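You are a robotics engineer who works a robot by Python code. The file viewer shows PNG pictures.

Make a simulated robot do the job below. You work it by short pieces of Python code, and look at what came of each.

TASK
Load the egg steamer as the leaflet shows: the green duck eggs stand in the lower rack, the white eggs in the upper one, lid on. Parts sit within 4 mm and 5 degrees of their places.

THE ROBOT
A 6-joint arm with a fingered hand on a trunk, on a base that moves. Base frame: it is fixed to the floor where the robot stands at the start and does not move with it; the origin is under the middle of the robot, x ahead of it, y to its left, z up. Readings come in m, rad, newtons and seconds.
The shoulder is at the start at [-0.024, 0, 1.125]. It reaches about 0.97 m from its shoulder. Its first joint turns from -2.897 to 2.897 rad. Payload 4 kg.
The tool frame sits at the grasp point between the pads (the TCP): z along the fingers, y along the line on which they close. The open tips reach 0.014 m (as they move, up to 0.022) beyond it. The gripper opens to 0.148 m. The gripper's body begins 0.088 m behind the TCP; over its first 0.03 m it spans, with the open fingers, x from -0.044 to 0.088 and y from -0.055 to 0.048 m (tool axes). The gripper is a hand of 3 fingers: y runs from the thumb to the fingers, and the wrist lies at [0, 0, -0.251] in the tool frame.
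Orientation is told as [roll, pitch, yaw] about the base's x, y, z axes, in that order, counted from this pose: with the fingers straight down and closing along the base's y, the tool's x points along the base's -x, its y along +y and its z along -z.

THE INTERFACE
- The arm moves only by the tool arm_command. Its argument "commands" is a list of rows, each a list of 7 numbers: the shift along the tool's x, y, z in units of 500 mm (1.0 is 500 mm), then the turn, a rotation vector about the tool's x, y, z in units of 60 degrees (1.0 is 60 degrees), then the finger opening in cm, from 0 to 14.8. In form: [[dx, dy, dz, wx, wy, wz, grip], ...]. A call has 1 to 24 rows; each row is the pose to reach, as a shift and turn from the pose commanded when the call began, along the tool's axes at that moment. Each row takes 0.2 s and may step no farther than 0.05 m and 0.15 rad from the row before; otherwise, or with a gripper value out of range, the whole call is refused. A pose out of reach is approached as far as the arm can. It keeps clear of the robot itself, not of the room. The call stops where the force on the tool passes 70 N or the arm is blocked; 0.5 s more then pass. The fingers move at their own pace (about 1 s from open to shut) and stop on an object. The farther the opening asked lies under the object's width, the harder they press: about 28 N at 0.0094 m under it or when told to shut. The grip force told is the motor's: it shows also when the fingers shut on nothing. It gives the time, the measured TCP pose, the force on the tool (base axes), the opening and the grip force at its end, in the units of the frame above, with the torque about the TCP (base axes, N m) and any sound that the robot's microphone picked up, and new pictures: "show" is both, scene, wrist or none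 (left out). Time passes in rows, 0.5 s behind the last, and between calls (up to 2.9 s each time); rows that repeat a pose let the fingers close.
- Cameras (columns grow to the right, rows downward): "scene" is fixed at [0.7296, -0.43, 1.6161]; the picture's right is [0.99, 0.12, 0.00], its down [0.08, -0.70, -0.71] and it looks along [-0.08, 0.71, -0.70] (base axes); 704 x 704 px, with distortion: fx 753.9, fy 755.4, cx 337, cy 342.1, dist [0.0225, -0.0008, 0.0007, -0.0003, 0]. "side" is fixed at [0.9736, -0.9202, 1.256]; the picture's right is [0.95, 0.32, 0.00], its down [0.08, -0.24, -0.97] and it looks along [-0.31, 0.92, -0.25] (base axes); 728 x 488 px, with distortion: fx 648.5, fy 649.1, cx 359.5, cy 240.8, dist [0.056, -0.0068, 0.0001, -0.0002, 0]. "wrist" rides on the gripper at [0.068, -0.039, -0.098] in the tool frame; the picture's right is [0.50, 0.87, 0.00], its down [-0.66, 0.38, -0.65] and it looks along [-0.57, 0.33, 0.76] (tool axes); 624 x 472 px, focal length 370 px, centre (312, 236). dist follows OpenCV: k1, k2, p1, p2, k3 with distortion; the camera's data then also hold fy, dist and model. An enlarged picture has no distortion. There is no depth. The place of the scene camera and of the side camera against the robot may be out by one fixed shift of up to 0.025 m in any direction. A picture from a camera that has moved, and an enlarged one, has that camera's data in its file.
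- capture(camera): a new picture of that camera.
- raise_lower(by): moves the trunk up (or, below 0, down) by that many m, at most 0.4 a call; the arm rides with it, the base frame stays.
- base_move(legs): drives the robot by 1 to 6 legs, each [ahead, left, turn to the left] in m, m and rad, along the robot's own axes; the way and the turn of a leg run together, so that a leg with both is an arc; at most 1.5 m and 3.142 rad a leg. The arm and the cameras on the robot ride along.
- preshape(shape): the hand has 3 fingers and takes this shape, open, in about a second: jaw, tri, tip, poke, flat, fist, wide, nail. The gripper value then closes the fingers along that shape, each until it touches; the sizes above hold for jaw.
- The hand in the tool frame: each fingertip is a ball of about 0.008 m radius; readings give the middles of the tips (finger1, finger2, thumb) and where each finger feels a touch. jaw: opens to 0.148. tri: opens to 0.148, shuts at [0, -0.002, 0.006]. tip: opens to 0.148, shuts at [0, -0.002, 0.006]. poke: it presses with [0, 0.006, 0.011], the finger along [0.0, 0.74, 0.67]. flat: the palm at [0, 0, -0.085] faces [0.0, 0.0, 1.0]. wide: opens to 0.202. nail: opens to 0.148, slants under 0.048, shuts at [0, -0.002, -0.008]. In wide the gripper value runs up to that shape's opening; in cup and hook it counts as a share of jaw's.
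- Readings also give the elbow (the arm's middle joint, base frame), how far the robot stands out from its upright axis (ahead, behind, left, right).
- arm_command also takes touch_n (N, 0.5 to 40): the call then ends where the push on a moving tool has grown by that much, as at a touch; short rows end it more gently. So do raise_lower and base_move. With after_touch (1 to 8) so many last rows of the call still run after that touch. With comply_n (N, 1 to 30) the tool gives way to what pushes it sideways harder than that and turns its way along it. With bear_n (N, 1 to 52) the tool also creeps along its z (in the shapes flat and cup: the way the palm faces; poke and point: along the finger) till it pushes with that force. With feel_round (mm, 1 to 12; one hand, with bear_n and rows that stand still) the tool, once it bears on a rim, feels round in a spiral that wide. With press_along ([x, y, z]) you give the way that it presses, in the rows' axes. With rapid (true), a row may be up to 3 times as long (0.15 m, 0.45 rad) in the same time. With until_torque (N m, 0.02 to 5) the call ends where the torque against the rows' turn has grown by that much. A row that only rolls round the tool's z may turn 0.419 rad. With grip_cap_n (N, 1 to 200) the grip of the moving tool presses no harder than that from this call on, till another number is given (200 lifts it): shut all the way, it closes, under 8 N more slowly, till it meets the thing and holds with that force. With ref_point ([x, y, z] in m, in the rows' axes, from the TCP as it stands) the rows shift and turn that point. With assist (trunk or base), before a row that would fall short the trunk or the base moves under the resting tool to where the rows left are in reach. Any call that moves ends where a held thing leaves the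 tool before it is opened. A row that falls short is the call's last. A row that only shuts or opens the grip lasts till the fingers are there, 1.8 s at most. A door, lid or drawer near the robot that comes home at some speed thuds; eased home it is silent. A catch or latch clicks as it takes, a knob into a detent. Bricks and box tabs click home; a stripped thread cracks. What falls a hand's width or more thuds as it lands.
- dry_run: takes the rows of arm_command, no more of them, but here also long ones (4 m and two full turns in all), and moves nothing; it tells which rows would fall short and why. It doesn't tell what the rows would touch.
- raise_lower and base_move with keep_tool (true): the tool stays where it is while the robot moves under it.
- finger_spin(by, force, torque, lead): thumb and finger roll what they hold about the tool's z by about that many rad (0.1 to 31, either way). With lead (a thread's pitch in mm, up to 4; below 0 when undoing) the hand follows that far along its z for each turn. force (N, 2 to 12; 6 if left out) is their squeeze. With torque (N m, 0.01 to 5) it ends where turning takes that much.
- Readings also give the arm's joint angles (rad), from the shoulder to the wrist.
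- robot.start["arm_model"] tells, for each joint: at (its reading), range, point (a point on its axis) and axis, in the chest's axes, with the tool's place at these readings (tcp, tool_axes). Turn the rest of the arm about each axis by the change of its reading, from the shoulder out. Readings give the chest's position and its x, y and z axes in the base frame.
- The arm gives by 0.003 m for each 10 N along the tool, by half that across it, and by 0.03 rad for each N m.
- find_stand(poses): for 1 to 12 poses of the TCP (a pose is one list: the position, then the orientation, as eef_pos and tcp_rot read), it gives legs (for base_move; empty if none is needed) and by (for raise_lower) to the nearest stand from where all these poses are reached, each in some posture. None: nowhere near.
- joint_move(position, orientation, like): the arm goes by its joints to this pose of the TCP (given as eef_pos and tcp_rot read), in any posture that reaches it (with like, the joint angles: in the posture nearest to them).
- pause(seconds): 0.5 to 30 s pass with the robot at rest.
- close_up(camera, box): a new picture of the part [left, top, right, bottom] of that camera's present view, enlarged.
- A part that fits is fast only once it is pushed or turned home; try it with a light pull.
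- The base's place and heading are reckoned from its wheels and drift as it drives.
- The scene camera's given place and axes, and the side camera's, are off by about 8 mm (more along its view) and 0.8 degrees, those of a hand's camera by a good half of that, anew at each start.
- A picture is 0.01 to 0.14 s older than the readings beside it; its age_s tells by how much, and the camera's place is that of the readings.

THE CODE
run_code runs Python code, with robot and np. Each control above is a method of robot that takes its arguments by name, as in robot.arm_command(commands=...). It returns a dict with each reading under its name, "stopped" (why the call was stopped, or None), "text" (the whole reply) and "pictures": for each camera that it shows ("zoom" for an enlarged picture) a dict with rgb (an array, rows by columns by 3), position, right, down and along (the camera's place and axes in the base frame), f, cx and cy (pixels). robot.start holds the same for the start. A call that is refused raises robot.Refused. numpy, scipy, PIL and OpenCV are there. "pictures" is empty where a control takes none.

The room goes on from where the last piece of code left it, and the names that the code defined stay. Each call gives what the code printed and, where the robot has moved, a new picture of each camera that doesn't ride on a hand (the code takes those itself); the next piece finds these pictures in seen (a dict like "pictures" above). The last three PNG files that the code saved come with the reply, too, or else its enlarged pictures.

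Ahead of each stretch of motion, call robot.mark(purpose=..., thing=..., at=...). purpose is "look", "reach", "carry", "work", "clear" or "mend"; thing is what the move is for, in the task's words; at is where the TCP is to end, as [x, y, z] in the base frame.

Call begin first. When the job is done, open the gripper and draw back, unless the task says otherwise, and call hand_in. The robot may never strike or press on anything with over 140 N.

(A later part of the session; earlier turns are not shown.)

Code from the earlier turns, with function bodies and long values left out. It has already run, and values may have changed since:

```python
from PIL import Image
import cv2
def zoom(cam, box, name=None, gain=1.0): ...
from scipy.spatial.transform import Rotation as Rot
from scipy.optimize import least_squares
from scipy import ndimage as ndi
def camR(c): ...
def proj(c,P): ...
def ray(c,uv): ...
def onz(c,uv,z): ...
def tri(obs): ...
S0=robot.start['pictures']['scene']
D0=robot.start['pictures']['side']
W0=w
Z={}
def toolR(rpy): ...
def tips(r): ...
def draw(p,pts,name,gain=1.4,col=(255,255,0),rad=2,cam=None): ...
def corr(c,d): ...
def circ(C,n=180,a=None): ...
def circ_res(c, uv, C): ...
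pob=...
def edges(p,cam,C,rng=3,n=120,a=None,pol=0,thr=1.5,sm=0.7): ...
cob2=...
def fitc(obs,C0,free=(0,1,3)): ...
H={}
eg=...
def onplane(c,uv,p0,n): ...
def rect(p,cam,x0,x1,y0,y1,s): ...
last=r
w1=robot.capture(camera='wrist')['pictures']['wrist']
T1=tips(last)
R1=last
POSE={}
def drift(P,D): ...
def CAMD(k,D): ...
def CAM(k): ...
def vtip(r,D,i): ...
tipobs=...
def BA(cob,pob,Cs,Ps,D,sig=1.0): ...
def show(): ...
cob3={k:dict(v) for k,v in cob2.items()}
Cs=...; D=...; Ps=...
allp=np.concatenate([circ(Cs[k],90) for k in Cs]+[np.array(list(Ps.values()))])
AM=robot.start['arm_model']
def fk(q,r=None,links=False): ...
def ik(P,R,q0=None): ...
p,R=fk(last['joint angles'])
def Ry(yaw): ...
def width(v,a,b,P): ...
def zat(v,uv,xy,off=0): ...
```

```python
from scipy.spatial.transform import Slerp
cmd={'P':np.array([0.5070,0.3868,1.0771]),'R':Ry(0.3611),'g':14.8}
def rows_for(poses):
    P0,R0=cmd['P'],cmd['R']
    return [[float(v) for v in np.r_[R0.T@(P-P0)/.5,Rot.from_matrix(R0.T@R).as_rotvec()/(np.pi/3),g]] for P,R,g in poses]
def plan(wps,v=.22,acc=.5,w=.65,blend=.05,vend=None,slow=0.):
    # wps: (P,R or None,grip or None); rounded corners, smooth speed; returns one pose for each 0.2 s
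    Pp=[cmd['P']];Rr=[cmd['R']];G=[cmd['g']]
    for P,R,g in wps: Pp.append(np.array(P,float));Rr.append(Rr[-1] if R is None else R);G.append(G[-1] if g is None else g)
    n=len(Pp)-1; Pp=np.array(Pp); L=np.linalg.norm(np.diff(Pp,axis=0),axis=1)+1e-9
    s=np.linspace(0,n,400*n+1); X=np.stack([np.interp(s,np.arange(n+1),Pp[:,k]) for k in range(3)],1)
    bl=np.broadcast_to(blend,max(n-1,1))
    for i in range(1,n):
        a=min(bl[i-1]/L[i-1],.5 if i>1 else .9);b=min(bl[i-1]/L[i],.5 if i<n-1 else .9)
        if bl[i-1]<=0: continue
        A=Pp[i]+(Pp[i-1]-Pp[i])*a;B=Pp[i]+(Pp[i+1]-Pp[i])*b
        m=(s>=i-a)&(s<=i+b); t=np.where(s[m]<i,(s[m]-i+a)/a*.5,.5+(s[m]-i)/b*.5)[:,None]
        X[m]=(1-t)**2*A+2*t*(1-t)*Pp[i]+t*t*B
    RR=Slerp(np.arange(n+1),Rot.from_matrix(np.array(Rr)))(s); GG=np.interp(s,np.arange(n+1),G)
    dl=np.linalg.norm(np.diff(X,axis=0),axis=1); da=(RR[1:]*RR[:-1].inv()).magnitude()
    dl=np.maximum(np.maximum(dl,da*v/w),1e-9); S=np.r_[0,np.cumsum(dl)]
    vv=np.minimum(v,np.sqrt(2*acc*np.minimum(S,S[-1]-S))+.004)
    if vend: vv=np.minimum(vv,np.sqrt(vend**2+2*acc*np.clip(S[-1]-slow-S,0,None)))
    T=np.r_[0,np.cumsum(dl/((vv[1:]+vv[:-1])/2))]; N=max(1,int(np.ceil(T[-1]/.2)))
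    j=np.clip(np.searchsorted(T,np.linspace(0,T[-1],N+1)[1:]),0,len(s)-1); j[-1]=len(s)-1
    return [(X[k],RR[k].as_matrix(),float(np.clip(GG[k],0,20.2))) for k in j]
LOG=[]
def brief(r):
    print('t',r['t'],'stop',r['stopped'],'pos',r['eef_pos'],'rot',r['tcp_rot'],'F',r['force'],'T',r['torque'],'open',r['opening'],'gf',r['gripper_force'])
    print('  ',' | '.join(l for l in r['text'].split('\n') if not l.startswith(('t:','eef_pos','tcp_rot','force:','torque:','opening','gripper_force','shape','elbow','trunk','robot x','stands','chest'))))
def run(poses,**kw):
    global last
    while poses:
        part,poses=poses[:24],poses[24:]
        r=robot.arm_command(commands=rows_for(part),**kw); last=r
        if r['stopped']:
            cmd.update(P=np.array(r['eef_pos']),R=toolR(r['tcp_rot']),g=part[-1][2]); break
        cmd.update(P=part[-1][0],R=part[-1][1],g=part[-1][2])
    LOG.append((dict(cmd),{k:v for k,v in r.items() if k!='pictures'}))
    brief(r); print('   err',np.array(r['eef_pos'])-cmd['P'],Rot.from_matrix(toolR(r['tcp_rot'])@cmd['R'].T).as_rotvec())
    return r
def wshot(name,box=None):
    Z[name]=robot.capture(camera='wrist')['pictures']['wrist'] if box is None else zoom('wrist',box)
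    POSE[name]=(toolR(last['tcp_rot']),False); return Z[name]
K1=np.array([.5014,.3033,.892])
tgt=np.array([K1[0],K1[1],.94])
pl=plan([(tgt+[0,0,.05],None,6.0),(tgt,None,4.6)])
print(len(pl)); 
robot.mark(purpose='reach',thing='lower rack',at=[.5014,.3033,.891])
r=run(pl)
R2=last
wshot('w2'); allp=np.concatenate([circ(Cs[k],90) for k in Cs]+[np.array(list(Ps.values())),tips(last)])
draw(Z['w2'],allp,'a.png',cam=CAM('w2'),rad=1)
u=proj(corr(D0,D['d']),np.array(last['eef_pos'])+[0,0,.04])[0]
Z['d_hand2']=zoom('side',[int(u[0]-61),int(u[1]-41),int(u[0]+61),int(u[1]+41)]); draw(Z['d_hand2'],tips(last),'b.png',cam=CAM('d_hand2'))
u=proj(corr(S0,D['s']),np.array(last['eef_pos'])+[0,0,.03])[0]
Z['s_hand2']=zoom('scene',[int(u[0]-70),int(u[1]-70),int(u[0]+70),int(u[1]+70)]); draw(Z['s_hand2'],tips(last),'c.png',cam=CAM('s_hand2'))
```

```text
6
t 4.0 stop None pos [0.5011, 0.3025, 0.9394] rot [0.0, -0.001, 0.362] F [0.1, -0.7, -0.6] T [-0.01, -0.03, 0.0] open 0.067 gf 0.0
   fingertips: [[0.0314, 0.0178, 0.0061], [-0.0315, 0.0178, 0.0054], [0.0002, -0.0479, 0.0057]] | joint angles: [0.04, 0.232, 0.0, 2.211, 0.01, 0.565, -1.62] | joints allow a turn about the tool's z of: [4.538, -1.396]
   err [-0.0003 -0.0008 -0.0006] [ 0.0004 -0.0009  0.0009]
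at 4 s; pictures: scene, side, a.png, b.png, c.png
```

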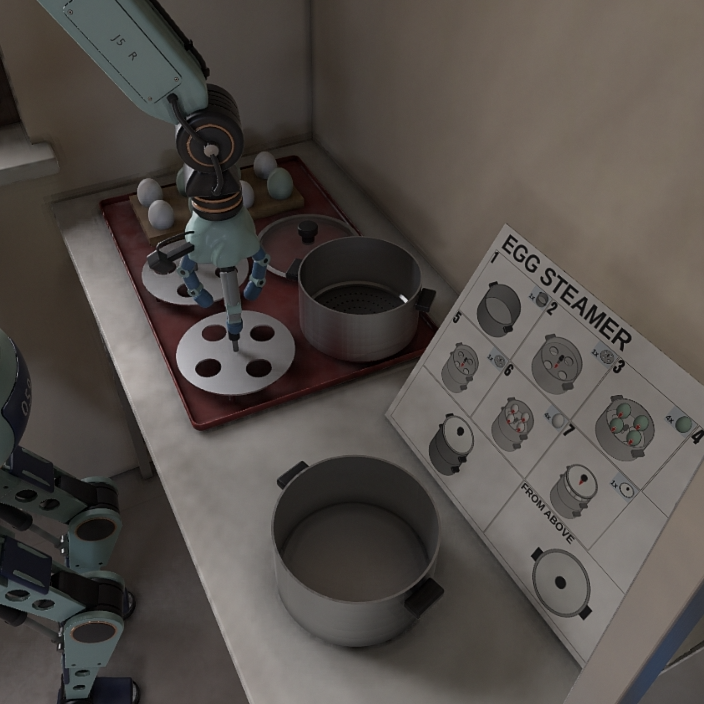

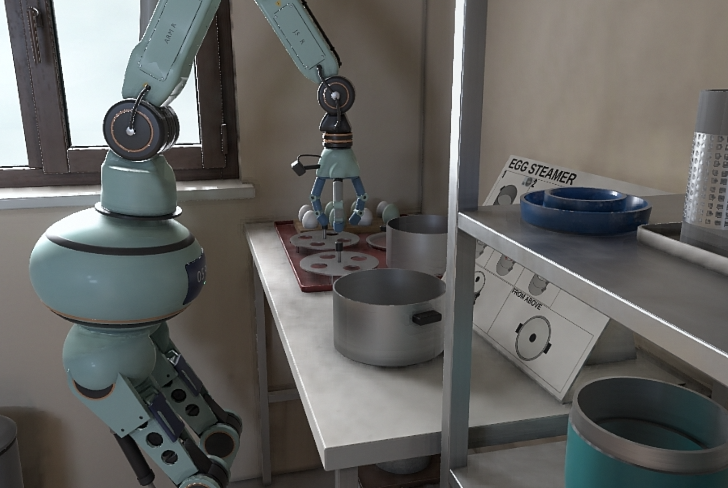

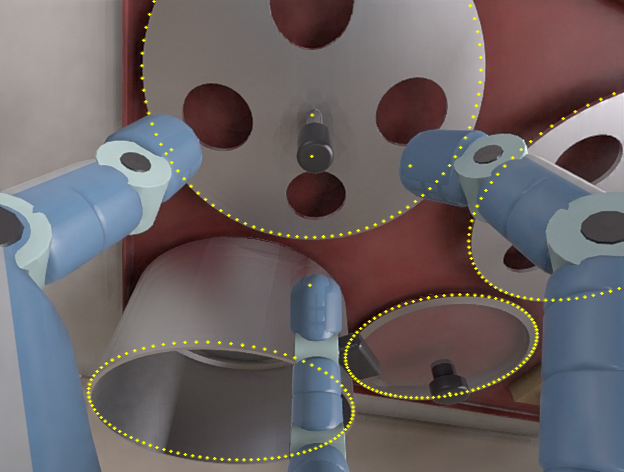

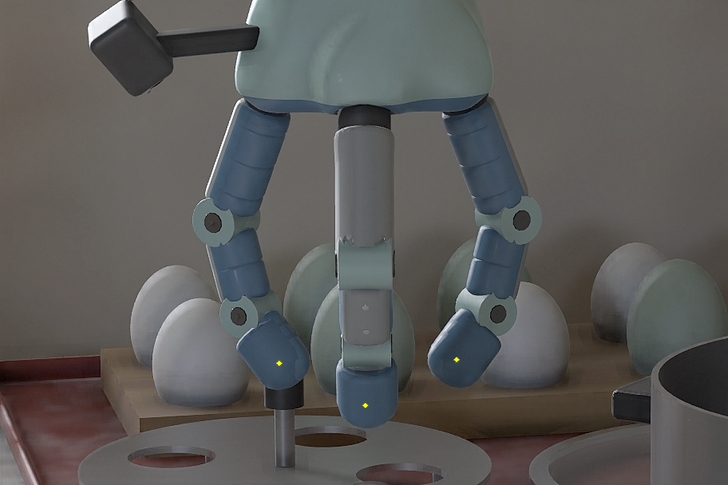

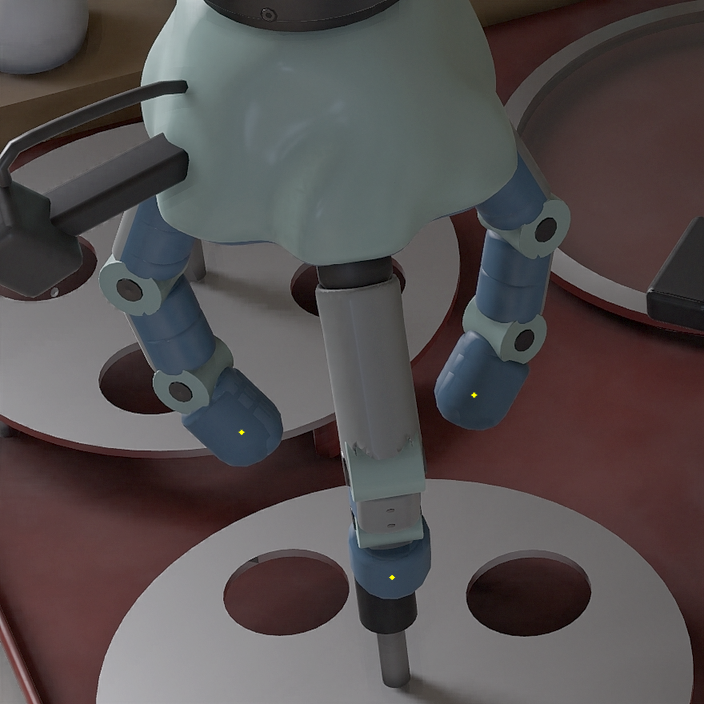

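```python
r=robot.capture(camera='wrist'); print(r['text']); print(r.keys())
wshot('w2');
u=proj(corr(D0,D['d']),np.array(last['eef_pos'])+[0,0,.04])[0]
Z['d_hand2']=zoom('side',[int(u[0]-61),int(u[1]-41),int(u[0]+61),int(u[1]+41)]); draw(Z['d_hand2'],tips(last),'b.png',cam=CAM('d_hand2'))
u=proj(corr(S0,D['s']),np.array(last['eef_pos'])+[0,0,.03])[0]
Z['s_hand2']=zoom('scene',[int(u[0]-70),int(u[1]-70),int(u[0]+70),int(u[1]+70)]); draw(Z['s_hand2'],tips(last),'c.png',cam=CAM('s_hand2'))
draw(Z['w2'],allp,'a.png',cam=CAM('w2'),rad=1)
```

```text
taken
dict_keys(['stopped', 'text', 'taken', 'pictures'])
at 4 s; pictures: b.png, c.png, a.png
```

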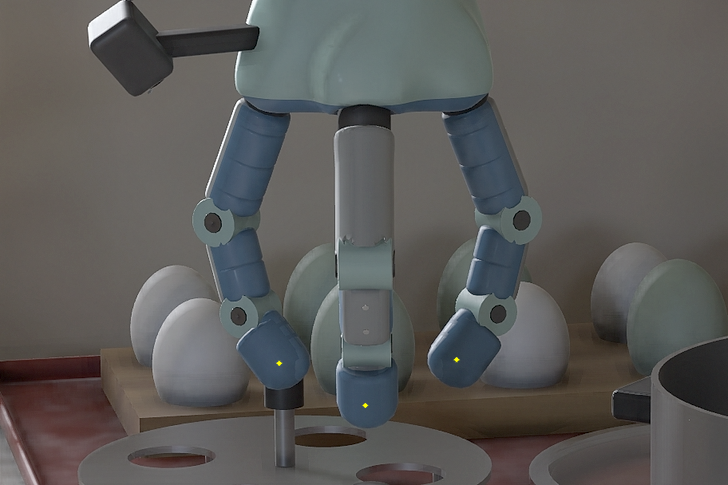

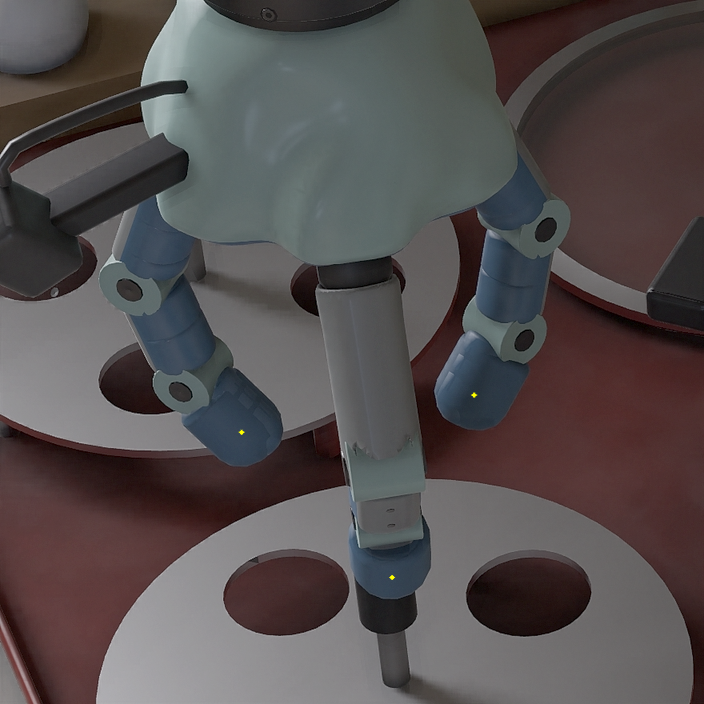

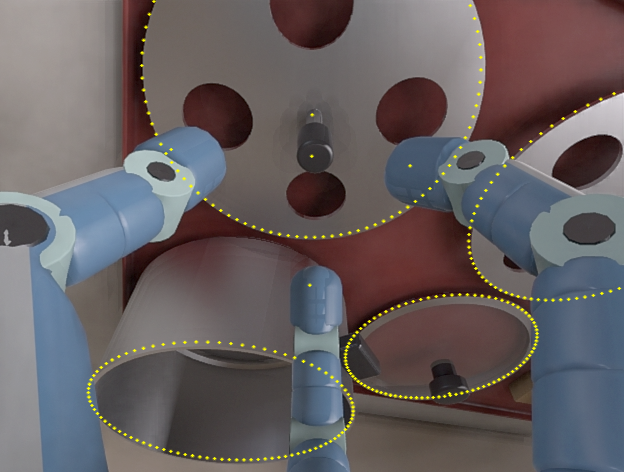

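```python
def intool(P,r): return toolR(r['tcp_rot']).T@(P-np.array(r['eef_pos']))
for rr,dv,sv,obs in ((R1,'d_hand1','s_hand1',[((244,298),(155,329)),((226,367),(136,416)),((515,297),(565,282)),((535,365),(597,361)),((225,408),(140,456)),((535,406),(596,404)),((384.5,440),(431,653))]),
                     (R2,'d_hand2','s_hand2',[((212,222),(129,290)),((238,316),(180,391)),((522,220),(546,229)),((498,314),(524,345)),((281,362),(243,427)),((456,360),(475,390))])):
    for a,b in obs:
        P,e=tri([(CAM(dv),a),(CAM(sv),b)]); q=intool(P,rr); u=np.array([np.sign(q[0])*.866,.5,0]) if q[1]>-.02 else np.array([0,-1,0])
        print(q,'r',(q@u).round(4),'lat',np.cross(u,q)[2].round(4),np.round(e,4))
Pt=tips(R2)[2]
print('thumb widths',width('d_hand2',(336,390),(398,390),Pt),width('d_hand2',(340,315),(390,315),Pt),width('d_hand2',(335,180),(393,180),Pt),width('d_hand2',(339,265),(393,265),Pt))
print('cap dia',width('d_hand2',(212,198),(212,247),tips(R2)[0]),width('d_hand2',(238,296),(238,337),tips(R2)[0]))
```

```text
[ 0.0625  0.026  -0.0492] r 0.0671 lat -0.0087 [0. 0.]
[ 0.0719  0.0328 -0.0168] r 0.0787 lat -0.0075 [0.0002 0.0002]
[-0.0629  0.0269 -0.0488] r 0.068 lat 0.0081 [0. 0.]
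[-0.0729  0.0331 -0.0168] r 0.0796 lat 0.0078 [0. 0.]
[0.0729 0.0431 0.0034] r 0.0846 lat 0.0009 [0.0001 0.0001]
[-0.0734  0.041   0.0033] r 0.0841 lat 0.0012 [0.0001 0.0001]
[-0.0003 -0.0843  0.0026] r 0.0843 lat -0.0003 [0.0002 0.0002]
[ 0.0541  0.0213 -0.0442] r 0.0575 lat -0.0085 [0. 0.]
[ 0.0455  0.0179 -0.011 ] r 0.0484 lat -0.0072 [0. 0.]
[-0.0551  0.0223 -0.0437] r 0.0589 lat 0.0082 [0. 0.]
[-0.0462  0.0153 -0.0114] r 0.0476 lat 0.0098 [0.0002 0.0002]
[0.0307 0.0199 0.0063] r 0.0365 lat 0.0019 [0. 0.]
[-0.0319  0.0206  0.0063] r 0.0379 lat -0.0019 [0.0004 0.0004]
thumb widths 0.02096140790525389 0.016897538459506718 0.01958780485330274 0.018245163538455834
cap dia 0.017316527606506996 0.014515875587556749
at 4 s; pictures: none, as the robot has not moved
```

```python
def egg_r(t,R,k): return R*np.sqrt(np.clip(1-t*t,0,1))*(1-k*t)
def egg_sil(cam,E,n=90,axis=None):
    # E: x,y,z (middle of the length), R, b (half length), k ; outline as support points
    t=np.cos(np.linspace(0,np.pi,70))[:,None]; a=np.linspace(0,2*np.pi,140,endpoint=False)[None]
    r=egg_r(t,E[3],E[5]); Q=np.stack([r*np.cos(a),r*np.sin(a),E[4]*t+0*a],-1).reshape(-1,3)
    if len(E)>6: Q=Rot.from_rotvec([E[6],E[7],0]).apply(Q)
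    u=proj(cam,Q+E[:3]); th=np.linspace(0,2*np.pi,n,endpoint=False); N=np.stack([np.cos(th),np.sin(th)],1)
    d=u@N.T; j=d.argmax(0); return u[j],N,d.max(0)
def line_edges(p,U,N,rng,thr=1.5,sm=.8):
    im=ndi.gaussian_filter(p['rgb'].astype(float),(sm,sm,0)); s=np.arange(-rng-.5,rng+.51,.25); out=np.full(len(U),np.nan); H_,W_=im.shape[:2]
    for i,(ui,ni) in enumerate(zip(U,N)):
        if not(6<ui[0]<W_-6 and 6<ui[1]<H_-6): continue
        ti=np.array([-ni[1],ni[0]]); pr=0
        for k in (-1.5,0,1.5):
            q=ui+s[:,None]*ni+k*ti; pr=pr+np.stack([ndi.map_coordinates(im[:,:,c],[q[:,1],q[:,0]],order=1) for c in range(3)],1)/3
        m=np.linalg.norm(pr[4:]-pr[:-4],axis=1)/1.73; ss=s[2:-2]; j=np.argmax(m)
        if m[j]<thr or j==0 or j==len(m)-1: continue
        lo=max(0,j-3);hi=min(len(m),j+4); wv=np.clip(m[lo:hi]-.6*m[j],0,None); out[i]=ss[lo:hi]@wv/wv.sum()
    return out
def fit_egg(E,views,free=(0,1,2,3,4,5),rngs=(6,4,2.5,2),mask=None):
    E=np.array(E,float); free=list(free)
    for rg in rngs:
        obs=[]
        for v in views:
            c=CAM(v); U,N,d=egg_sil(c,E); e=line_edges(Z[v],U,N,rg); ok=~np.isnan(e)
            up=proj(c,E[:3]+[0,0,.01])[0]-proj(c,E[:3])[0]; up/=np.linalg.norm(up)
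            ok&=(N@up>(-.35 if v[0]=='d' else -.75))
            if mask: ok&=mask(v,U,N)
            obs.append((c,ok,d+np.nan_to_num(e)))
        def f(x):
            F=E.copy();F[free]=x
            return np.concatenate([(egg_sil(c,F)[2]-d)[ok] for c,ok,d in obs])
        s=least_squares(f,E[free],loss='cauchy',f_scale=.5,x_scale=np.array([.001,.001,.001,.001,.001,.03,.03,.03])[free],diff_step=None,max_nfev=25); E[free]=s.x
    return E,float(np.median(abs(s.fun))),len(s.fun)
EG={}
for k,(a,b) in eg.items():
    P=tri([(CAM('s_egg'),a),(CAM('d_racks'),b)])[0]
    E0=np.r_[P,(.0235,.031,.1) if k[0]=='g' else (.022,.029,.1)]
    EG[k],e,n=fit_egg(E0,['s_egg','d_racks']); print(k,EG[k],round(e,2),n,'top',(EG[k][2]+EG[k][4]).round(4))
def drawsil(v,Es,name,gain=1.5):
    im=np.ascontiguousarray(np.clip(255*(Z[v]['rgb']/255.)**(1/gain),0,255).astype(np.uint8))
    for E in Es:
        for u in egg_sil(CAM(v),E,48)[0]: cv2.circle(im,(int(u[0]*16),int(u[1]*16)),14,(255,255,0),-1,cv2.LINE_AA,4)
    Image.fromarray(im).save(name)
drawsil('s_egg',EG.values(),'a.png');drawsil('d_racks',EG.values(),'b.png');drawsil('w1b',EG.values(),'c.png')
```

```text
w1 [0.3084 0.5929 0.8598 0.0216 0.0276 0.0761] 0.09 117 top 0.8874
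g1 [0.3696 0.6317 0.8633 0.0231 0.0309 0.0692] 0.09 116 top 0.8942
w2 [0.4309 0.6704 0.8597 0.0216 0.0277 0.0744] 0.07 124 top 0.8873
g2 [0.4922 0.7091 0.8633 0.0231 0.0309 0.0669] 0.09 117 top 0.8942
w3 [0.2697 0.6541 0.86   0.0216 0.0276 0.0823] 0.08 115 top 0.8876
g3 [0.331  0.6929 0.8636 0.0232 0.0308 0.0782] 0.07 105 top 0.8944
g4 [0.3922 0.7316 0.8635 0.0231 0.0308 0.0742] 0.09 107 top 0.8944
w4 [0.4535 0.7701 0.8596 0.0216 0.028  0.0616] 0.05 100 top 0.8876
at 4 s; pictures: a.png, b.png, c.png
```

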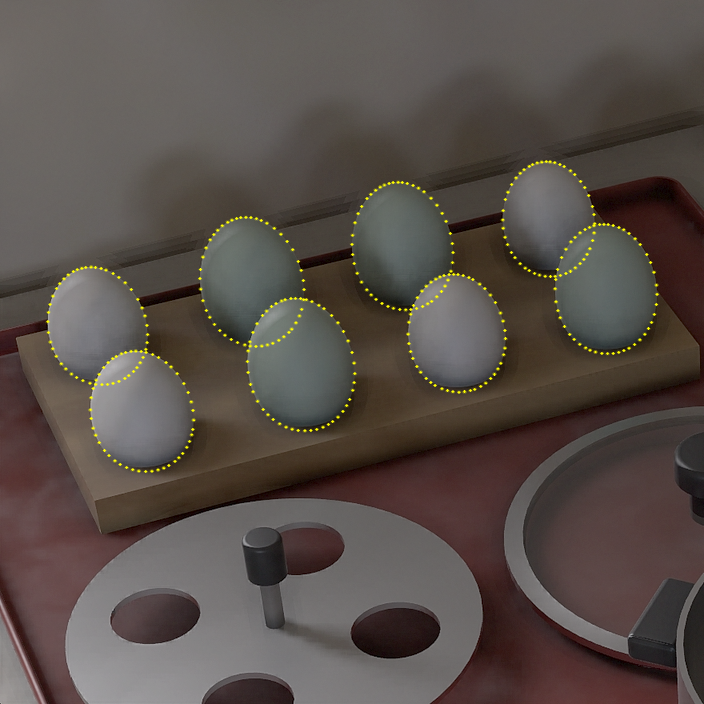

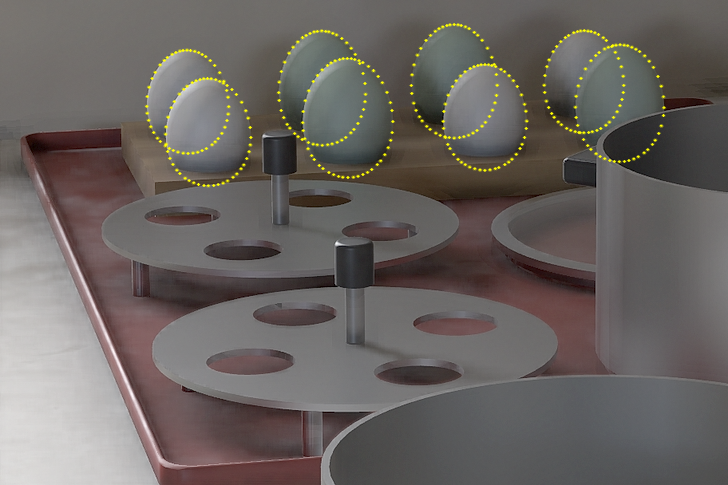

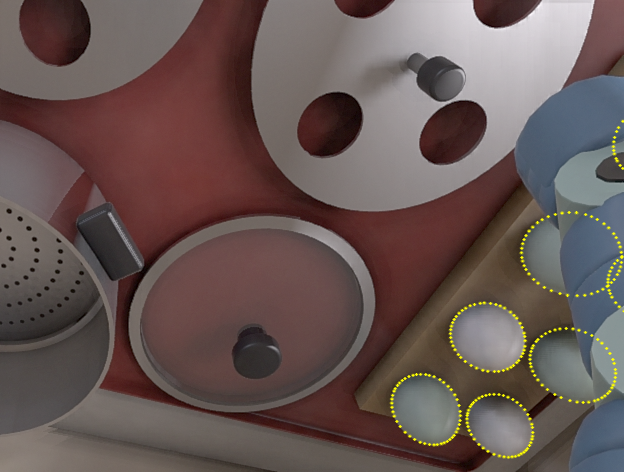

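```python
GE=(.0231,.0309,.07); WE=(.0216,.0277,.075)
def egg_sd(P,E):
    # signed distance and normal elevation of points (relative to the egg's middle)
    t=np.cos(np.linspace(0,np.pi,400)); r=egg_r(t,E[0],E[2]); z=E[1]*t
    pr=np.hypot(P[:,0],P[:,1]); d=np.hypot(pr[:,None]-r,P[:,2:3]-z); j=d.argmin(1)
    ins=(np.abs(P[:,2])<E[1])&(pr<egg_r(np.clip(P[:,2]/E[1],-1,1),E[0],E[2]))
    return np.where(ins,-1,1)*d.min(1),np.degrees(np.arctan2(P[:,2]-z[j],pr-r[j]))
def seat(E):
    t=np.linspace(-.99,-.1,2000); return -E[1]*t[np.argmin(abs(egg_r(t,E[0],E[2])-.018))]
print(seat(GE),seat(WE))
FD=[np.array([.866,.5,0]),np.array([-.866,.5,0]),np.array([0,-1.,0])]
def finger_pts(rho):
    j2=np.array([np.interp(rho,[.008,.036,.0824],[.049,.058,.0675]),np.interp(rho,[.008,.036,.0824],[-.0415,-.044,-.049])])
    j3=np.array([np.interp(rho,[.008,.036,.0824],[.026,.048,.079]),np.interp(rho,[.008,.036,.0824],[-.009,-.012,-.0168])])
    J=[np.array([rho,.006]),j3,j2,np.array([.037,-.095])]; rad=[.008,.0085,.0098]
    s=np.linspace(0,1,9)[:,None]
    Q=np.concatenate([J[i]+(J[i+1]-J[i])*s for i in range(3)]); rr=np.repeat(rad,9)
    return np.concatenate([Q[:,:1]*u+Q[:,1:]*np.array([0,0,1]) for u in FD]),np.tile(rr,3)
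def grasp(E,R,h):
    # tips' plane crosses the egg's axis about h above its middle; returns TCP (rel. egg), rho, contact elevations
    def T(x): return np.r_[x[:2],h]+np.array([u*x[2] for u in FD])@R.T
    s=least_squares(lambda x:egg_sd(T(x),E)[0]-.008,[0,0,.028],diff_step=None,x_scale=.01,jac='3-point')
    x=s.x; return np.r_[x[:2],h]-R@[0,0,.006],x[2],egg_sd(T(x),E)[1]
def clear(E,R,tcp,rho,rim=.067,nb=(1,1)):
    # pot frame: egg at (+0.0493,0), rack top z=0
    c=np.array([.0493,0,seat(E)]); Q,rr=finger_pts(rho); Q=Q@R.T+tcp+c
    pr=np.hypot(Q[:,0],Q[:,1])
    wall=np.where(Q[:,2]<rim,.0866-pr,np.hypot(np.maximum(.0866-pr,0),Q[:,2]-rim))-rr
    knob=np.hypot(np.maximum(pr-.008,0),np.maximum(Q[:,2]-.0425,0))-rr
    ne=[(egg_sd(Q-[0,s*.0493,seat(E)],E)[0]-rr).min() for s,k in zip((1,-1),nb) if k]
    return wall.min(),knob.min(),min(ne) if ne else 1
def handR(phi,tilt,tdir=180):
    # phi: direction of the thumb from outward (deg); the hand's top leans toward tdir
    return Rot.from_rotvec(np.radians(tilt)*np.array([-np.sin(np.radians(tdir)),np.cos(np.radians(tdir)),0])).as_matrix()@Ry(np.radians(phi+90))
for nm,E in (('green',GE),('white',WE)):
    for h in (.010,.014,.018,.022,.026):
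        res=[]
        for phi in (180,190,200,210,225,240):
            for tilt in (0,5,10,15,20):
                R=handR(phi,tilt); tcp,rho,el=grasp(E,R,h); c=clear(E,R,tcp,rho+.001)
                res.append((min(c),phi,tilt,np.round(np.array(c)*1e3,1),el.round(0),round(rho,4)))
        res.sort(key=lambda x:-x[0])
        for x in res[:2]+[x for x in res if x[1]==180 and x[2]==0]: print(nm,h,*x[1:])
```

```text
0.020630657828914458 0.016718245622811403
green 0.01 200 20 [ 0.2 -1.1  4.3] [17. 24.  4.] 0.0299
green 0.01 210 20 [-1.7  6.4 -1.8] [14. 25.  4.] 0.0299
green 0.01 180 0 [-7.9 -6.6 22.4] [14. 14. 14.] 0.0297
green 0.014 210 20 [-0.   5.9  0.2] [18. 30.  9.] 0.0286
green 0.014 200 20 [ 1.9 -1.4  5.8] [21. 28.  7.] 0.0286
green 0.014 180 0 [-7.  -3.5 23.7] [18. 18. 18.] 0.0285
green 0.018 210 20 [2.  5.3 2.6] [23. 36. 14.] 0.0269
green 0.018 240 20 [-0.4 23.8  1.3] [19. 38. 19.] 0.027
green 0.018 180 0 [-5.   0.  25.3] [23. 23. 23.] 0.0269
green 0.022 210 20 [4.7 5.3 5.5] [29. 42. 20.] 0.0248
green 0.022 240 20 [ 2.9 22.7  4.5] [23. 45. 23.] 0.0248
green 0.022 180 0 [-2.5  3.9 27.3] [29. 29. 29.] 0.0249
green 0.026 240 20 [ 6.8 21.9  8.2] [29. 53. 29.] 0.022
green 0.026 225 20 [ 7.1 14.4  6.2] [32. 52. 27.] 0.022
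green 0.026 180 0 [ 0.1  8.2 29.7] [36. 36. 36.] 0.0224
white 0.01 210 20 [-0.7  5.9  0.9] [16. 28.  5.] 0.0282
white 0.01 200 20 [ 1.2 -1.4  6.5] [17. 26.  5.] 0.0281
white 0.01 180 0 [-8.6 -7.5 24.5] [16. 16. 16.] 0.028
white 0.014 210 20 [1.1 5.4 3. ] [21. 33. 10.] 0.0267
white 0.014 225 20 [-0.6 15.6 -1. ] [18. 35. 13.] 0.0268
white 0.014 180 0 [-7.5 -4.5 25.9] [21. 21. 21.] 0.0267
white 0.018 210 20 [3.4 4.8 5.7] [27. 39. 16.] 0.0248
white 0.018 225 20 [ 1.6 14.7  2.2] [24. 42. 18.] 0.0248
white 0.018 180 0 [-5.6 -1.1 27.7] [27. 27. 27.] 0.0249
white 0.022 225 20 [ 4.5 13.8  5.9] [30. 50. 25.] 0.0223
white 0.022 210 20 [6.2 4.1 8.9] [33. 47. 23.] 0.0222
white 0.022 180 0 [-2.8  2.8 29.9] [33. 33. 33.] 0.0226
white 0.026 225 20 [ 7.9 13.3 10.4] [38. 60. 33.] 0.0188
white 0.026 240 20 [ 7.4 20.7 12.2] [34. 60. 34.] 0.0189
white 0.026 180 0 [-0.2  7.3 32.6] [41. 41. 41.] 0.0195
at 4 s; pictures: none, as the robot has not moved
```

```python
from scipy.interpolate import RegularGridInterpolator
class Egg:
    def __init__(s,E):
        s.E=E; s.seat=seat(E); s.rr=np.arange(0,.2,.0005); s.zz=np.arange(-.06,.2,.0005)
        t=np.cos(np.linspace(0,np.pi,1500)); from scipy.spatial import cKDTree
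        tr=cKDTree(np.stack([egg_r(t,E[0],E[2]),E[1]*t],1)); A,B=np.meshgrid(s.rr,s.zz,indexing='ij')
        d=tr.query(np.stack([A.ravel(),B.ravel()],1))[0].reshape(A.shape)
        d[(np.abs(B)<E[1])&(A<egg_r(np.clip(B/E[1],-1,1),E[0],E[2]))]*=-1; s.d=d
    def sd(s,P,shadow=False):
        z=np.maximum(P[:,2],-.002) if shadow else P[:,2]
        return ndi.map_coordinates(s.d,[np.hypot(P[:,0],P[:,1])/.0005,(z+.06)/.0005],order=1,mode='nearest')
    def nrm(s,P):
        g=np.stack([s.sd(P+e)-s.sd(P-e) for e in np.eye(3)*.0005],1); return g/np.linalg.norm(g,axis=1,keepdims=True)
EGG={'g':Egg(GE),'w':Egg(WE)}
FDa=np.array(FD)
def grasp(e,R,h):
    # the tips' plane lies h above the egg's middle, measured along the hand's axis
    x=np.array([0,0,.029]); 
    for it in range(6):
        T=(np.r_[x[:2],-h]+FDa*x[2])@R.T; f=e.sd(T)-.008; n=e.nrm(T)@R
        J=np.c_[n[:,:2],(n*FDa).sum(1)]; x=x-np.linalg.solve(J,f)
    return R@np.r_[x[:2],-h-.006],x[2],np.degrees(np.arcsin(-n[:,2]))
def clear(e,R,tcp,rho,rim=.0675,nb=(1,1),shadow=True):
    c=np.array([.0493,0,e.seat]); Q,rr=finger_pts(rho); Q=Q@R.T+tcp+c
    pr=np.hypot(Q[:,0],Q[:,1])
    wall=np.where(Q[:,2]<rim,.0866-pr,np.hypot(np.maximum(.0866-pr,0),Q[:,2]-rim))-rr
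    knob=np.hypot(np.maximum(pr-.008,0),np.maximum(Q[:,2]-.0428,0))-rr
    ne=[(e.sd(Q-p,shadow)-rr).min() for p,k in zip(([0,.0493,e.seat],[0,-.0493,e.seat],[-.0493,0,e.seat]),list(nb)+[1]) if k]
    return wall.min(),knob.min(),min(ne),(Q[:,2]-rr).min()
from scipy.optimize import minimize
for nb in ((1,1),(0,0)):
  for nm in 'gw':
    e=EGG[nm]
    for h in (.004,.008,.012,.016):
        res=[]
        for phi in range(180,300,6):
            for tilt in (15,20,25,30,35,40):
                for tdir in (150,165,180,195,210):
                    R=handR(phi,tilt,tdir); tcp,rho,el=grasp(e,R,h); c=clear(e,R,tcp,rho+.0015,nb=nb)
                    res.append((min(c),phi,tilt,tdir,np.round(np.array(c)*1e3,1),el.round(0),round(rho,4)))
        res.sort(key=lambda x:-x[0])
        for x in res[:1]+[x for x in res if x[2]<=30][:1]+[x for x in res if x[2]<=25][:1]: print(nb,nm,h,*x[1:])
```

```text
(1, 1) g 0.004 204 25 165 [0.7 1.2 0.7 5.6] [ 9. -2. 14.] 0.0313
(1, 1) g 0.004 204 25 165 [0.7 1.2 0.7 5.6] [ 9. -2. 14.] 0.0313
(1, 1) g 0.004 204 25 165 [0.7 1.2 0.7 5.6] [ 9. -2. 14.] 0.0313
(1, 1) g 0.008 210 30 150 [ 2.3  1.7  1.3 12.3] [17.  1. 17.] 0.0309
(1, 1) g 0.008 210 30 150 [ 2.3  1.7  1.3 12.3] [17.  1. 17.] 0.0309
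(1, 1) g 0.008 276 25 195 [2.2 0.6 1.8 9.7] [19.  3. 14.] 0.0306
(1, 1) g 0.012 270 25 210 [ 1.9  1.3  4.  17.8] [21.  8. 21.] 0.0296
(1, 1) g 0.012 270 25 210 [ 1.9  1.3  4.  17.8] [21.  8. 21.] 0.0296
(1, 1) g 0.012 270 25 210 [ 1.9  1.3  4.  17.8] [21.  8. 21.] 0.0296
(1, 1) g 0.016 264 30 210 [ 4.9  3.3  4.1 19.4] [27. 13. 29.] 0.0283
(1, 1) g 0.016 264 30 210 [ 4.9  3.3  4.1 19.4] [27. 13. 29.] 0.0283
(1, 1) g 0.016 264 25 210 [ 2.7  4.6  4.7 20.9] [26. 14. 27.] 0.0281
(1, 1) w 0.004 270 30 210 [2.8 1.8 2.  4.7] [12. -2. 12.] 0.0299
(1, 1) w 0.004 270 30 210 [2.8 1.8 2.  4.7] [12. -2. 12.] 0.0299
(1, 1) w 0.004 276 25 195 [1.9 0.6 2.9 2.2] [14.  0.  9.] 0.0297
(1, 1) w 0.008 204 25 180 [2.5 1.9 1.7 4.4] [13.  7. 20.] 0.0289
(1, 1) w 0.008 204 25 180 [2.5 1.9 1.7 4.4] [13.  7. 20.] 0.0289
(1, 1) w 0.008 204 25 180 [2.5 1.9 1.7 4.4] [13.  7. 20.] 0.0289
(1, 1) w 0.012 264 30 210 [ 5.2  3.2  4.1 11.5] [23. 10. 25.] 0.028
(1, 1) w 0.012 264 30 210 [ 5.2  3.2  4.1 11.5] [23. 10. 25.] 0.028
(1, 1) w 0.012 210 25 165 [ 4.   3.5  2.8 11.5] [21. 11. 25.] 0.0278
(1, 1) w 0.016 222 30 150 [ 6.1  5.4  4.1 14.7] [31. 17. 28.] 0.0262
(1, 1) w 0.016 222 30 150 [ 6.1  5.4  4.1 14.7] [31. 17. 28.] 0.0262
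(1, 1) w 0.016 264 25 210 [ 4.   3.3  7.7 17.3] [28. 17. 30.] 0.0261
(0, 0) g 0.004 258 40 195 [ 5.8 13.4 14.5  4.9] [13. -6. 12.] 0.0321
(0, 0) g 0.004 270 30 195 [ 2.5  5.6 11.3  4.7] [14. -3. 10.] 0.0316
(0, 0) g 0.004 276 25 195 [ 0.7  1.2 10.5  5.6] [14. -2.  9.] 0.0313
(0, 0) g 0.008 258 40 195 [ 8.2 12.5 15.2  8.9] [19. -1. 18.] 0.0314
(0, 0) g 0.008 270 30 195 [ 4.3  5.  12.3  8.8] [19.  2. 15.] 0.0309
(0, 0) g 0.008 276 25 180 [ 1.3  2.4 12.4  7.7] [20.  5. 11.] 0.0306
(0, 0) g 0.012 258 40 195 [10.8 11.3 16.  13. ] [24.  6. 23.] 0.0303
(0, 0) g 0.012 270 30 180 [ 5.2  6.6 14.7 10.3] [26.  9. 18.] 0.0298
(0, 0) g 0.012 270 25 195 [ 2.6  4.2 18.7 15. ] [23.  8. 19.] 0.0296
(0, 0) g 0.016 252 40 180 [13.4 17.2 25.8 14.7] [32. 13. 28.] 0.0286
(0, 0) g 0.016 258 30 195 [ 7.1 10.6 26.2 20.1] [28. 13. 27.] 0.0283
(0, 0) g 0.016 270 25 180 [ 3.8  5.8 21.  17.2] [30. 15. 23.] 0.0281
(0, 0) w 0.004 240 35 180 [ 3.9 26.6 39.7  3.4] [12. -3. 12.] 0.0301
(0, 0) w 0.004 264 30 195 [ 2.5  8.9 18.9  2.6] [13. -2. 11.] 0.0299
(0, 0) w 0.004 276 25 195 [ 1.9  0.6 12.7  2.2] [14.  0.  9.] 0.0297
(0, 0) w 0.008 258 35 195 [ 7.  11.6 21.2  6.6] [19.  3. 18.] 0.0294
(0, 0) w 0.008 264 30 195 [ 4.4  8.1 19.8  6.6] [19.  4. 17.] 0.0292
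(0, 0) w 0.008 270 25 195 [ 2.2  4.3 19.2  7.3] [19.  5. 16.] 0.029
(0, 0) w 0.012 240 40 180 [11.9 23.8 37.  10.2] [25.  9. 25.] 0.0283
(0, 0) w 0.012 264 30 195 [ 6.5  7.2 21.  10.9] [25. 10. 23.] 0.0279
(0, 0) w 0.012 270 25 195 [ 4.   3.5 20.9 11.5] [25. 11. 21.] 0.0278
(0, 0) w 0.016 240 40 180 [15.2 22.  37.9 14.4] [32. 17. 32.] 0.0265
(0, 0) w 0.016 264 30 180 [ 8.3  9.2 23.6 12.5] [33. 18. 27.] 0.0262
(0, 0) w 0.016 270 25 180 [ 5.5  5.2 23.2 13.9] [32. 19. 25.] 0.0261
at 4 s; pictures: none, as the robot has not moved
```

```python
for k,v in (('ins','w2'),('lid','w2'),('r2','w2'),('r1','w2')):
    cob3[k][v]=edges(Z[v],CAM(v),Cs[k],rng=3)
pob['k1']['w2']=(315,156)
D,Cs,Ps=BA(cob3,pob,Cs,Ps,D,sig=.4)
for k,v in (('ins','w2'),('lid','w2'),('r2','w2'),('r1','w2')):
    cob3[k][v]=edges(Z[v],CAM(v),Cs[k],rng=1.5)
D,Cs,Ps=BA(cob3,pob,Cs,Ps,D,sig=.4); show()
G=np.r_[Cs['r1'][:2],Ps['k1'][2]-.0088+.006]; print(G)
assert np.linalg.norm(G-[.5014,.3033,.889])<.003
robot.mark(purpose='reach',thing='lower rack',at=G.tolist())
pl=plan([(G,None,3.0)],v=.1); pl+=[(G,cmd['R'],0.0)]
r=run(pl,grip_cap_n=20)
wshot('w3'); draw(Z['w3'],np.concatenate([circ(Cs['r1'],90),tips(last)]),'a.png',cam=CAM('w3'),rad=1)
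def look(cam,P,half,name=None,key=None,gain=1.4):
    c=corr(S0,D['s']) if cam=='scene' else corr(D0,D['d']); u=proj(c,P)[0]; W_,H_=(704,704) if cam=='scene' else (728,488); hv=half*H_/W_
    u=np.clip(u,[half,hv],[W_-half,H_-hv])
    p=zoom(cam,[int(u[0]-half),int(u[1]-hv),int(u[0]+half),int(u[1]+hv)],name,gain)
    if key: Z[key]=p
    return p
look('side',G+[0,0,.02],61,'b.png','d_hand3');
```

```text
cost 268.0 1883
cost 140.1 1862
s [-0.0017  0.0102 -0.0139  0.0015 -0.0064  0.0046]
d [-0.001   0.0155 -0.0142 -0.0059  0.0016  0.0149]
w [-0.002   0.0028  0.0038  0.001  -0.0011  0.0042]
b [ 0.0016  0.0045 -0.0013  0.0061  0.0002  0.0131]
t [ 0.0011 -0.0038]
pot [0.6998 0.0074 0.9184 0.0881]
ins [0.6639 0.4076 0.9227 0.088 ]
r1 [0.5013 0.3039 0.8522 0.0826]
r2 [0.4002 0.4699 0.8523 0.0826]
lid [0.5631 0.5715 0.8389 0.0896]
k1 [0.5011 0.3046 0.8939]
k2 [0.4004 0.4697 0.8951]
kl [0.563  0.5727 0.877 ]
b1 [0.5011 0.3043 0.8517]
[0.5013 0.3039 0.8911]
t 6.9 stop None pos [0.5009, 0.3039, 0.8901] rot [0.0, -0.001, 0.362] F [-0.7, -0.1, -0.3] T [-0.01, 0.01, 0.01] open 0.0152 gf 13.7
   fingertips: [[0.015, 0.0097, 0.0048], [-0.0076, 0.003, 0.0036], [0.0006, -0.0102, 0.004]] | touch: [[0.0112, 0.0053, 0.0051], [-0.0031, 0.0023, 0.0045], [0.0018, -0.0062, 0.0035]] | joint angles: [0.038, 0.353, 0.0, 2.225, 0.012, 0.431, -1.62] | joints allow a turn about the tool's z of: [4.538, -1.396]
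   err [-0.0004 -0.     -0.001 ] [ 0.0004 -0.0009  0.0009]
at 7 s; pictures: scene, side, a.png, b.png
```

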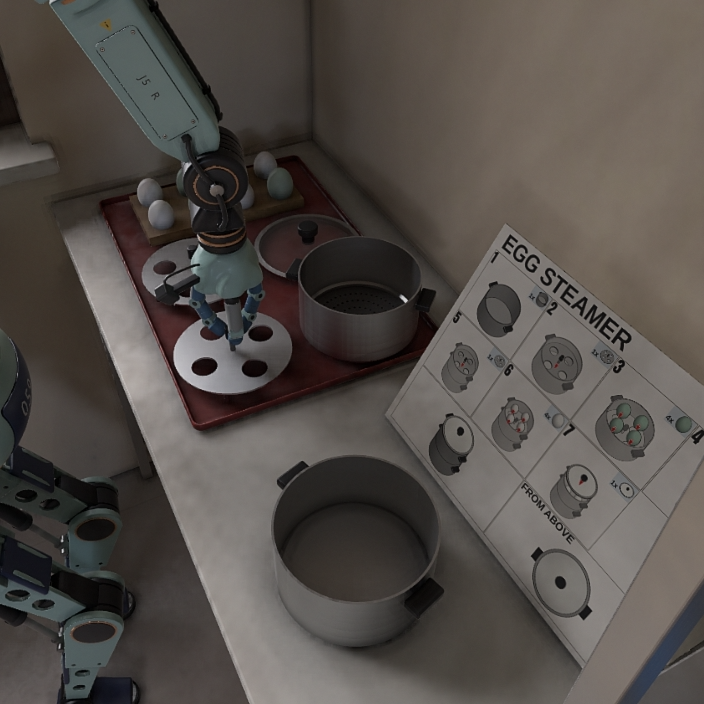

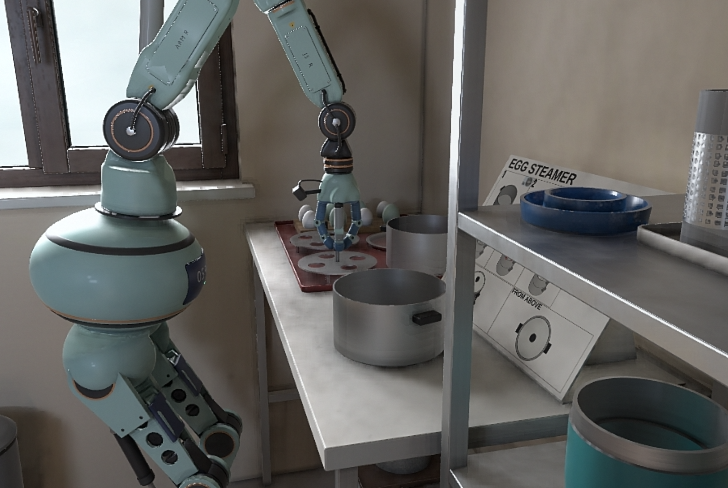

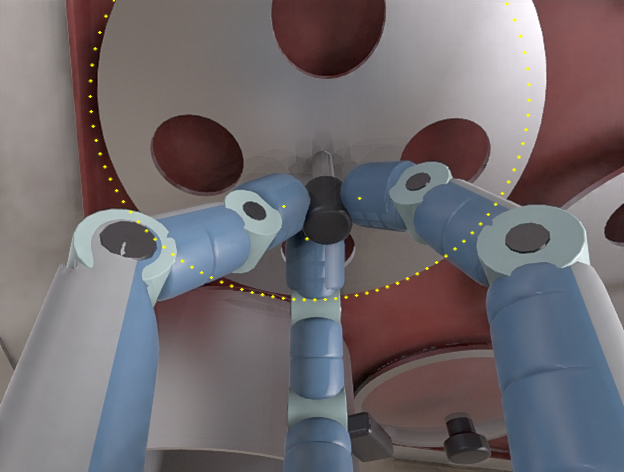

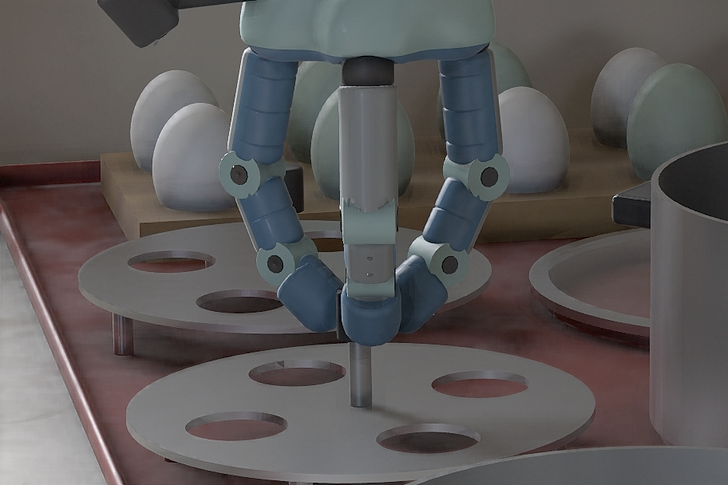

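```python
def cam_in(c,X):
    # camera in the frame of an object with pose X = x,y,z,tilt x,tilt y,yaw
    Ro=(Rot.from_rotvec([X[3],X[4],0])*Rot.from_rotvec([0,0,X[5]])).as_matrix(); c2=dict(c)
    c2['right'],c2['down'],c2['along']=camR(c)@Ro; c2['position']=Ro.T@(c['position']-X[:3]); return c2
def rackmodel():
    s=Cs['r1'][3]/.0834
    return [np.array([0,0,0,Cs['r1'][3]])]+[np.array([.0493*s*np.cos(a),.0493*s*np.sin(a),0,.018*s]) for a in np.arange(4)*np.pi/2]
def fit_obj(X,model,views,free=(0,1,2,3,4,5),rngs=(5,3,2),out=None,keep=None):
    X=np.array(X,float); free=list(free)
    for rg in rngs:
        obs=[]
        for v in views:
            c=cam_in(CAM(v),X)
            for C in model:
                e=edges(Z[v],c,C,rng=rg,n=140 if C[3]>.05 else 40,thr=2.5)
                if keep is not None and len(e): e=e[keep(v,c,C,e)]
                if len(e): obs.append((v,C,e))
        cams={v:CAM(v) for v in views}
        def f(x):
            Y=X.copy();Y[free]=x; cc={v:cam_in(cams[v],Y) for v in views}
            return np.concatenate([circ_res(cc[v],e,C) for v,C,e in obs])
        s=least_squares(f,X[free],loss='cauchy',f_scale=.4 if rg<4 else 1.,x_scale=np.array([.001,.001,.001,.01,.01,.02])[free]); X[free]=s.x
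    print('fit',X[:3],'tilt deg',np.degrees(X[3:5]).round(2),'yaw',np.degrees(X[5]).round(2),'res',np.median(abs(s.fun)).round(2),len(s.fun))
    if out:
        for v,nm in zip(views,out):
            if nm: draw(Z[v],np.concatenate([circ(C,90 if C[3]>.05 else 24) for C in model]),nm,cam=cam_in(CAM(v),X),rad=1)
    return X
look('scene',Cs['r1'][:3],68,key='s_r3')
X=fit_obj([*(Cs['r1'][:3]+[-.004,0,0]),0,0,np.radians(52.3)],rackmodel(),['s_r3'],free=(0,1,5),rngs=(10,5,2),out=['a.png'])
X1=fit_obj(X,rackmodel(),['w3'],out=['b.png'])
X2=fit_obj(X,rackmodel(),['s_r3','d_hand3'],out=[None,'c.png'])
print(intool(X1[:3],last),intool(X2[:3],last))
```

```text
fit [0.497  0.3047 0.8522] tilt deg [0. 0.] yaw 49.62 res 0.61 247
fit [0.495  0.3039 0.8526] tilt deg [-0.42 -0.98] yaw 49.23 res 0.15 172
fit [0.4973 0.3039 0.8529] tilt deg [-0.28 -0.7 ] yaw 49.4 res 0.12 552
[0.0055 0.0021 0.0374] [0.0034 0.0013 0.0372]
at 7 s; pictures: a.png, b.png, c.png
```

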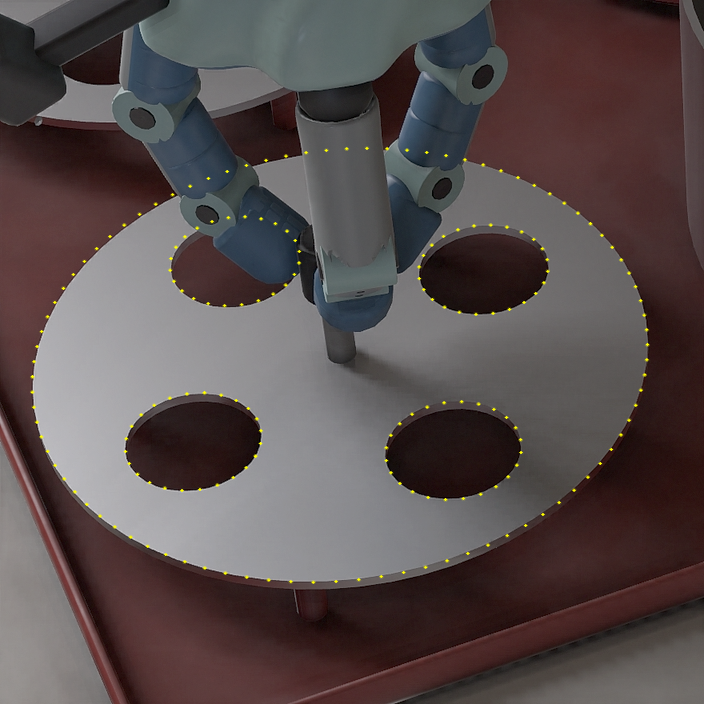

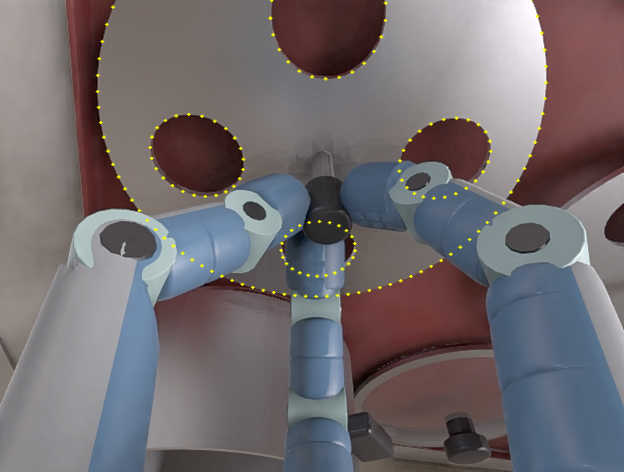

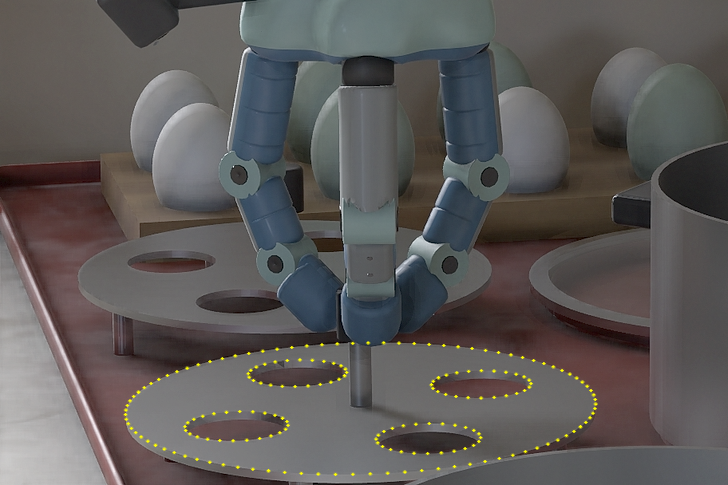

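```python
wshot('w3b'); print(Z['w3']['age_s'],Z['w3b']['age_s'],Z['s_r3']['age_s'],Z['d_hand3']['age_s'])
X1=fit_obj(X,rackmodel(),['w3b'],out=['a.png'])
wshot('w3c',[230,130,430,280]); draw(Z['w3c'],np.r_[tips(last),np.array(last['eef_pos'])+np.array(last['touch'])@toolR(last['tcp_rot']).T],'b.png',cam=CAM('w3c'),rad=2)
X1=fit_obj(X,rackmodel(),['s_r3'],out=['c.png'])
```

```text
0.122 0.122 0.124 0.107
fit [0.495  0.3039 0.8526] tilt deg [-0.43 -0.98] yaw 49.24 res 0.15 172
fit [0.4972 0.3043 0.8524] tilt deg [-0.27 -0.69] yaw 49.41 res 0.09 273
at 7 s; pictures: a.png, b.png, c.png
```

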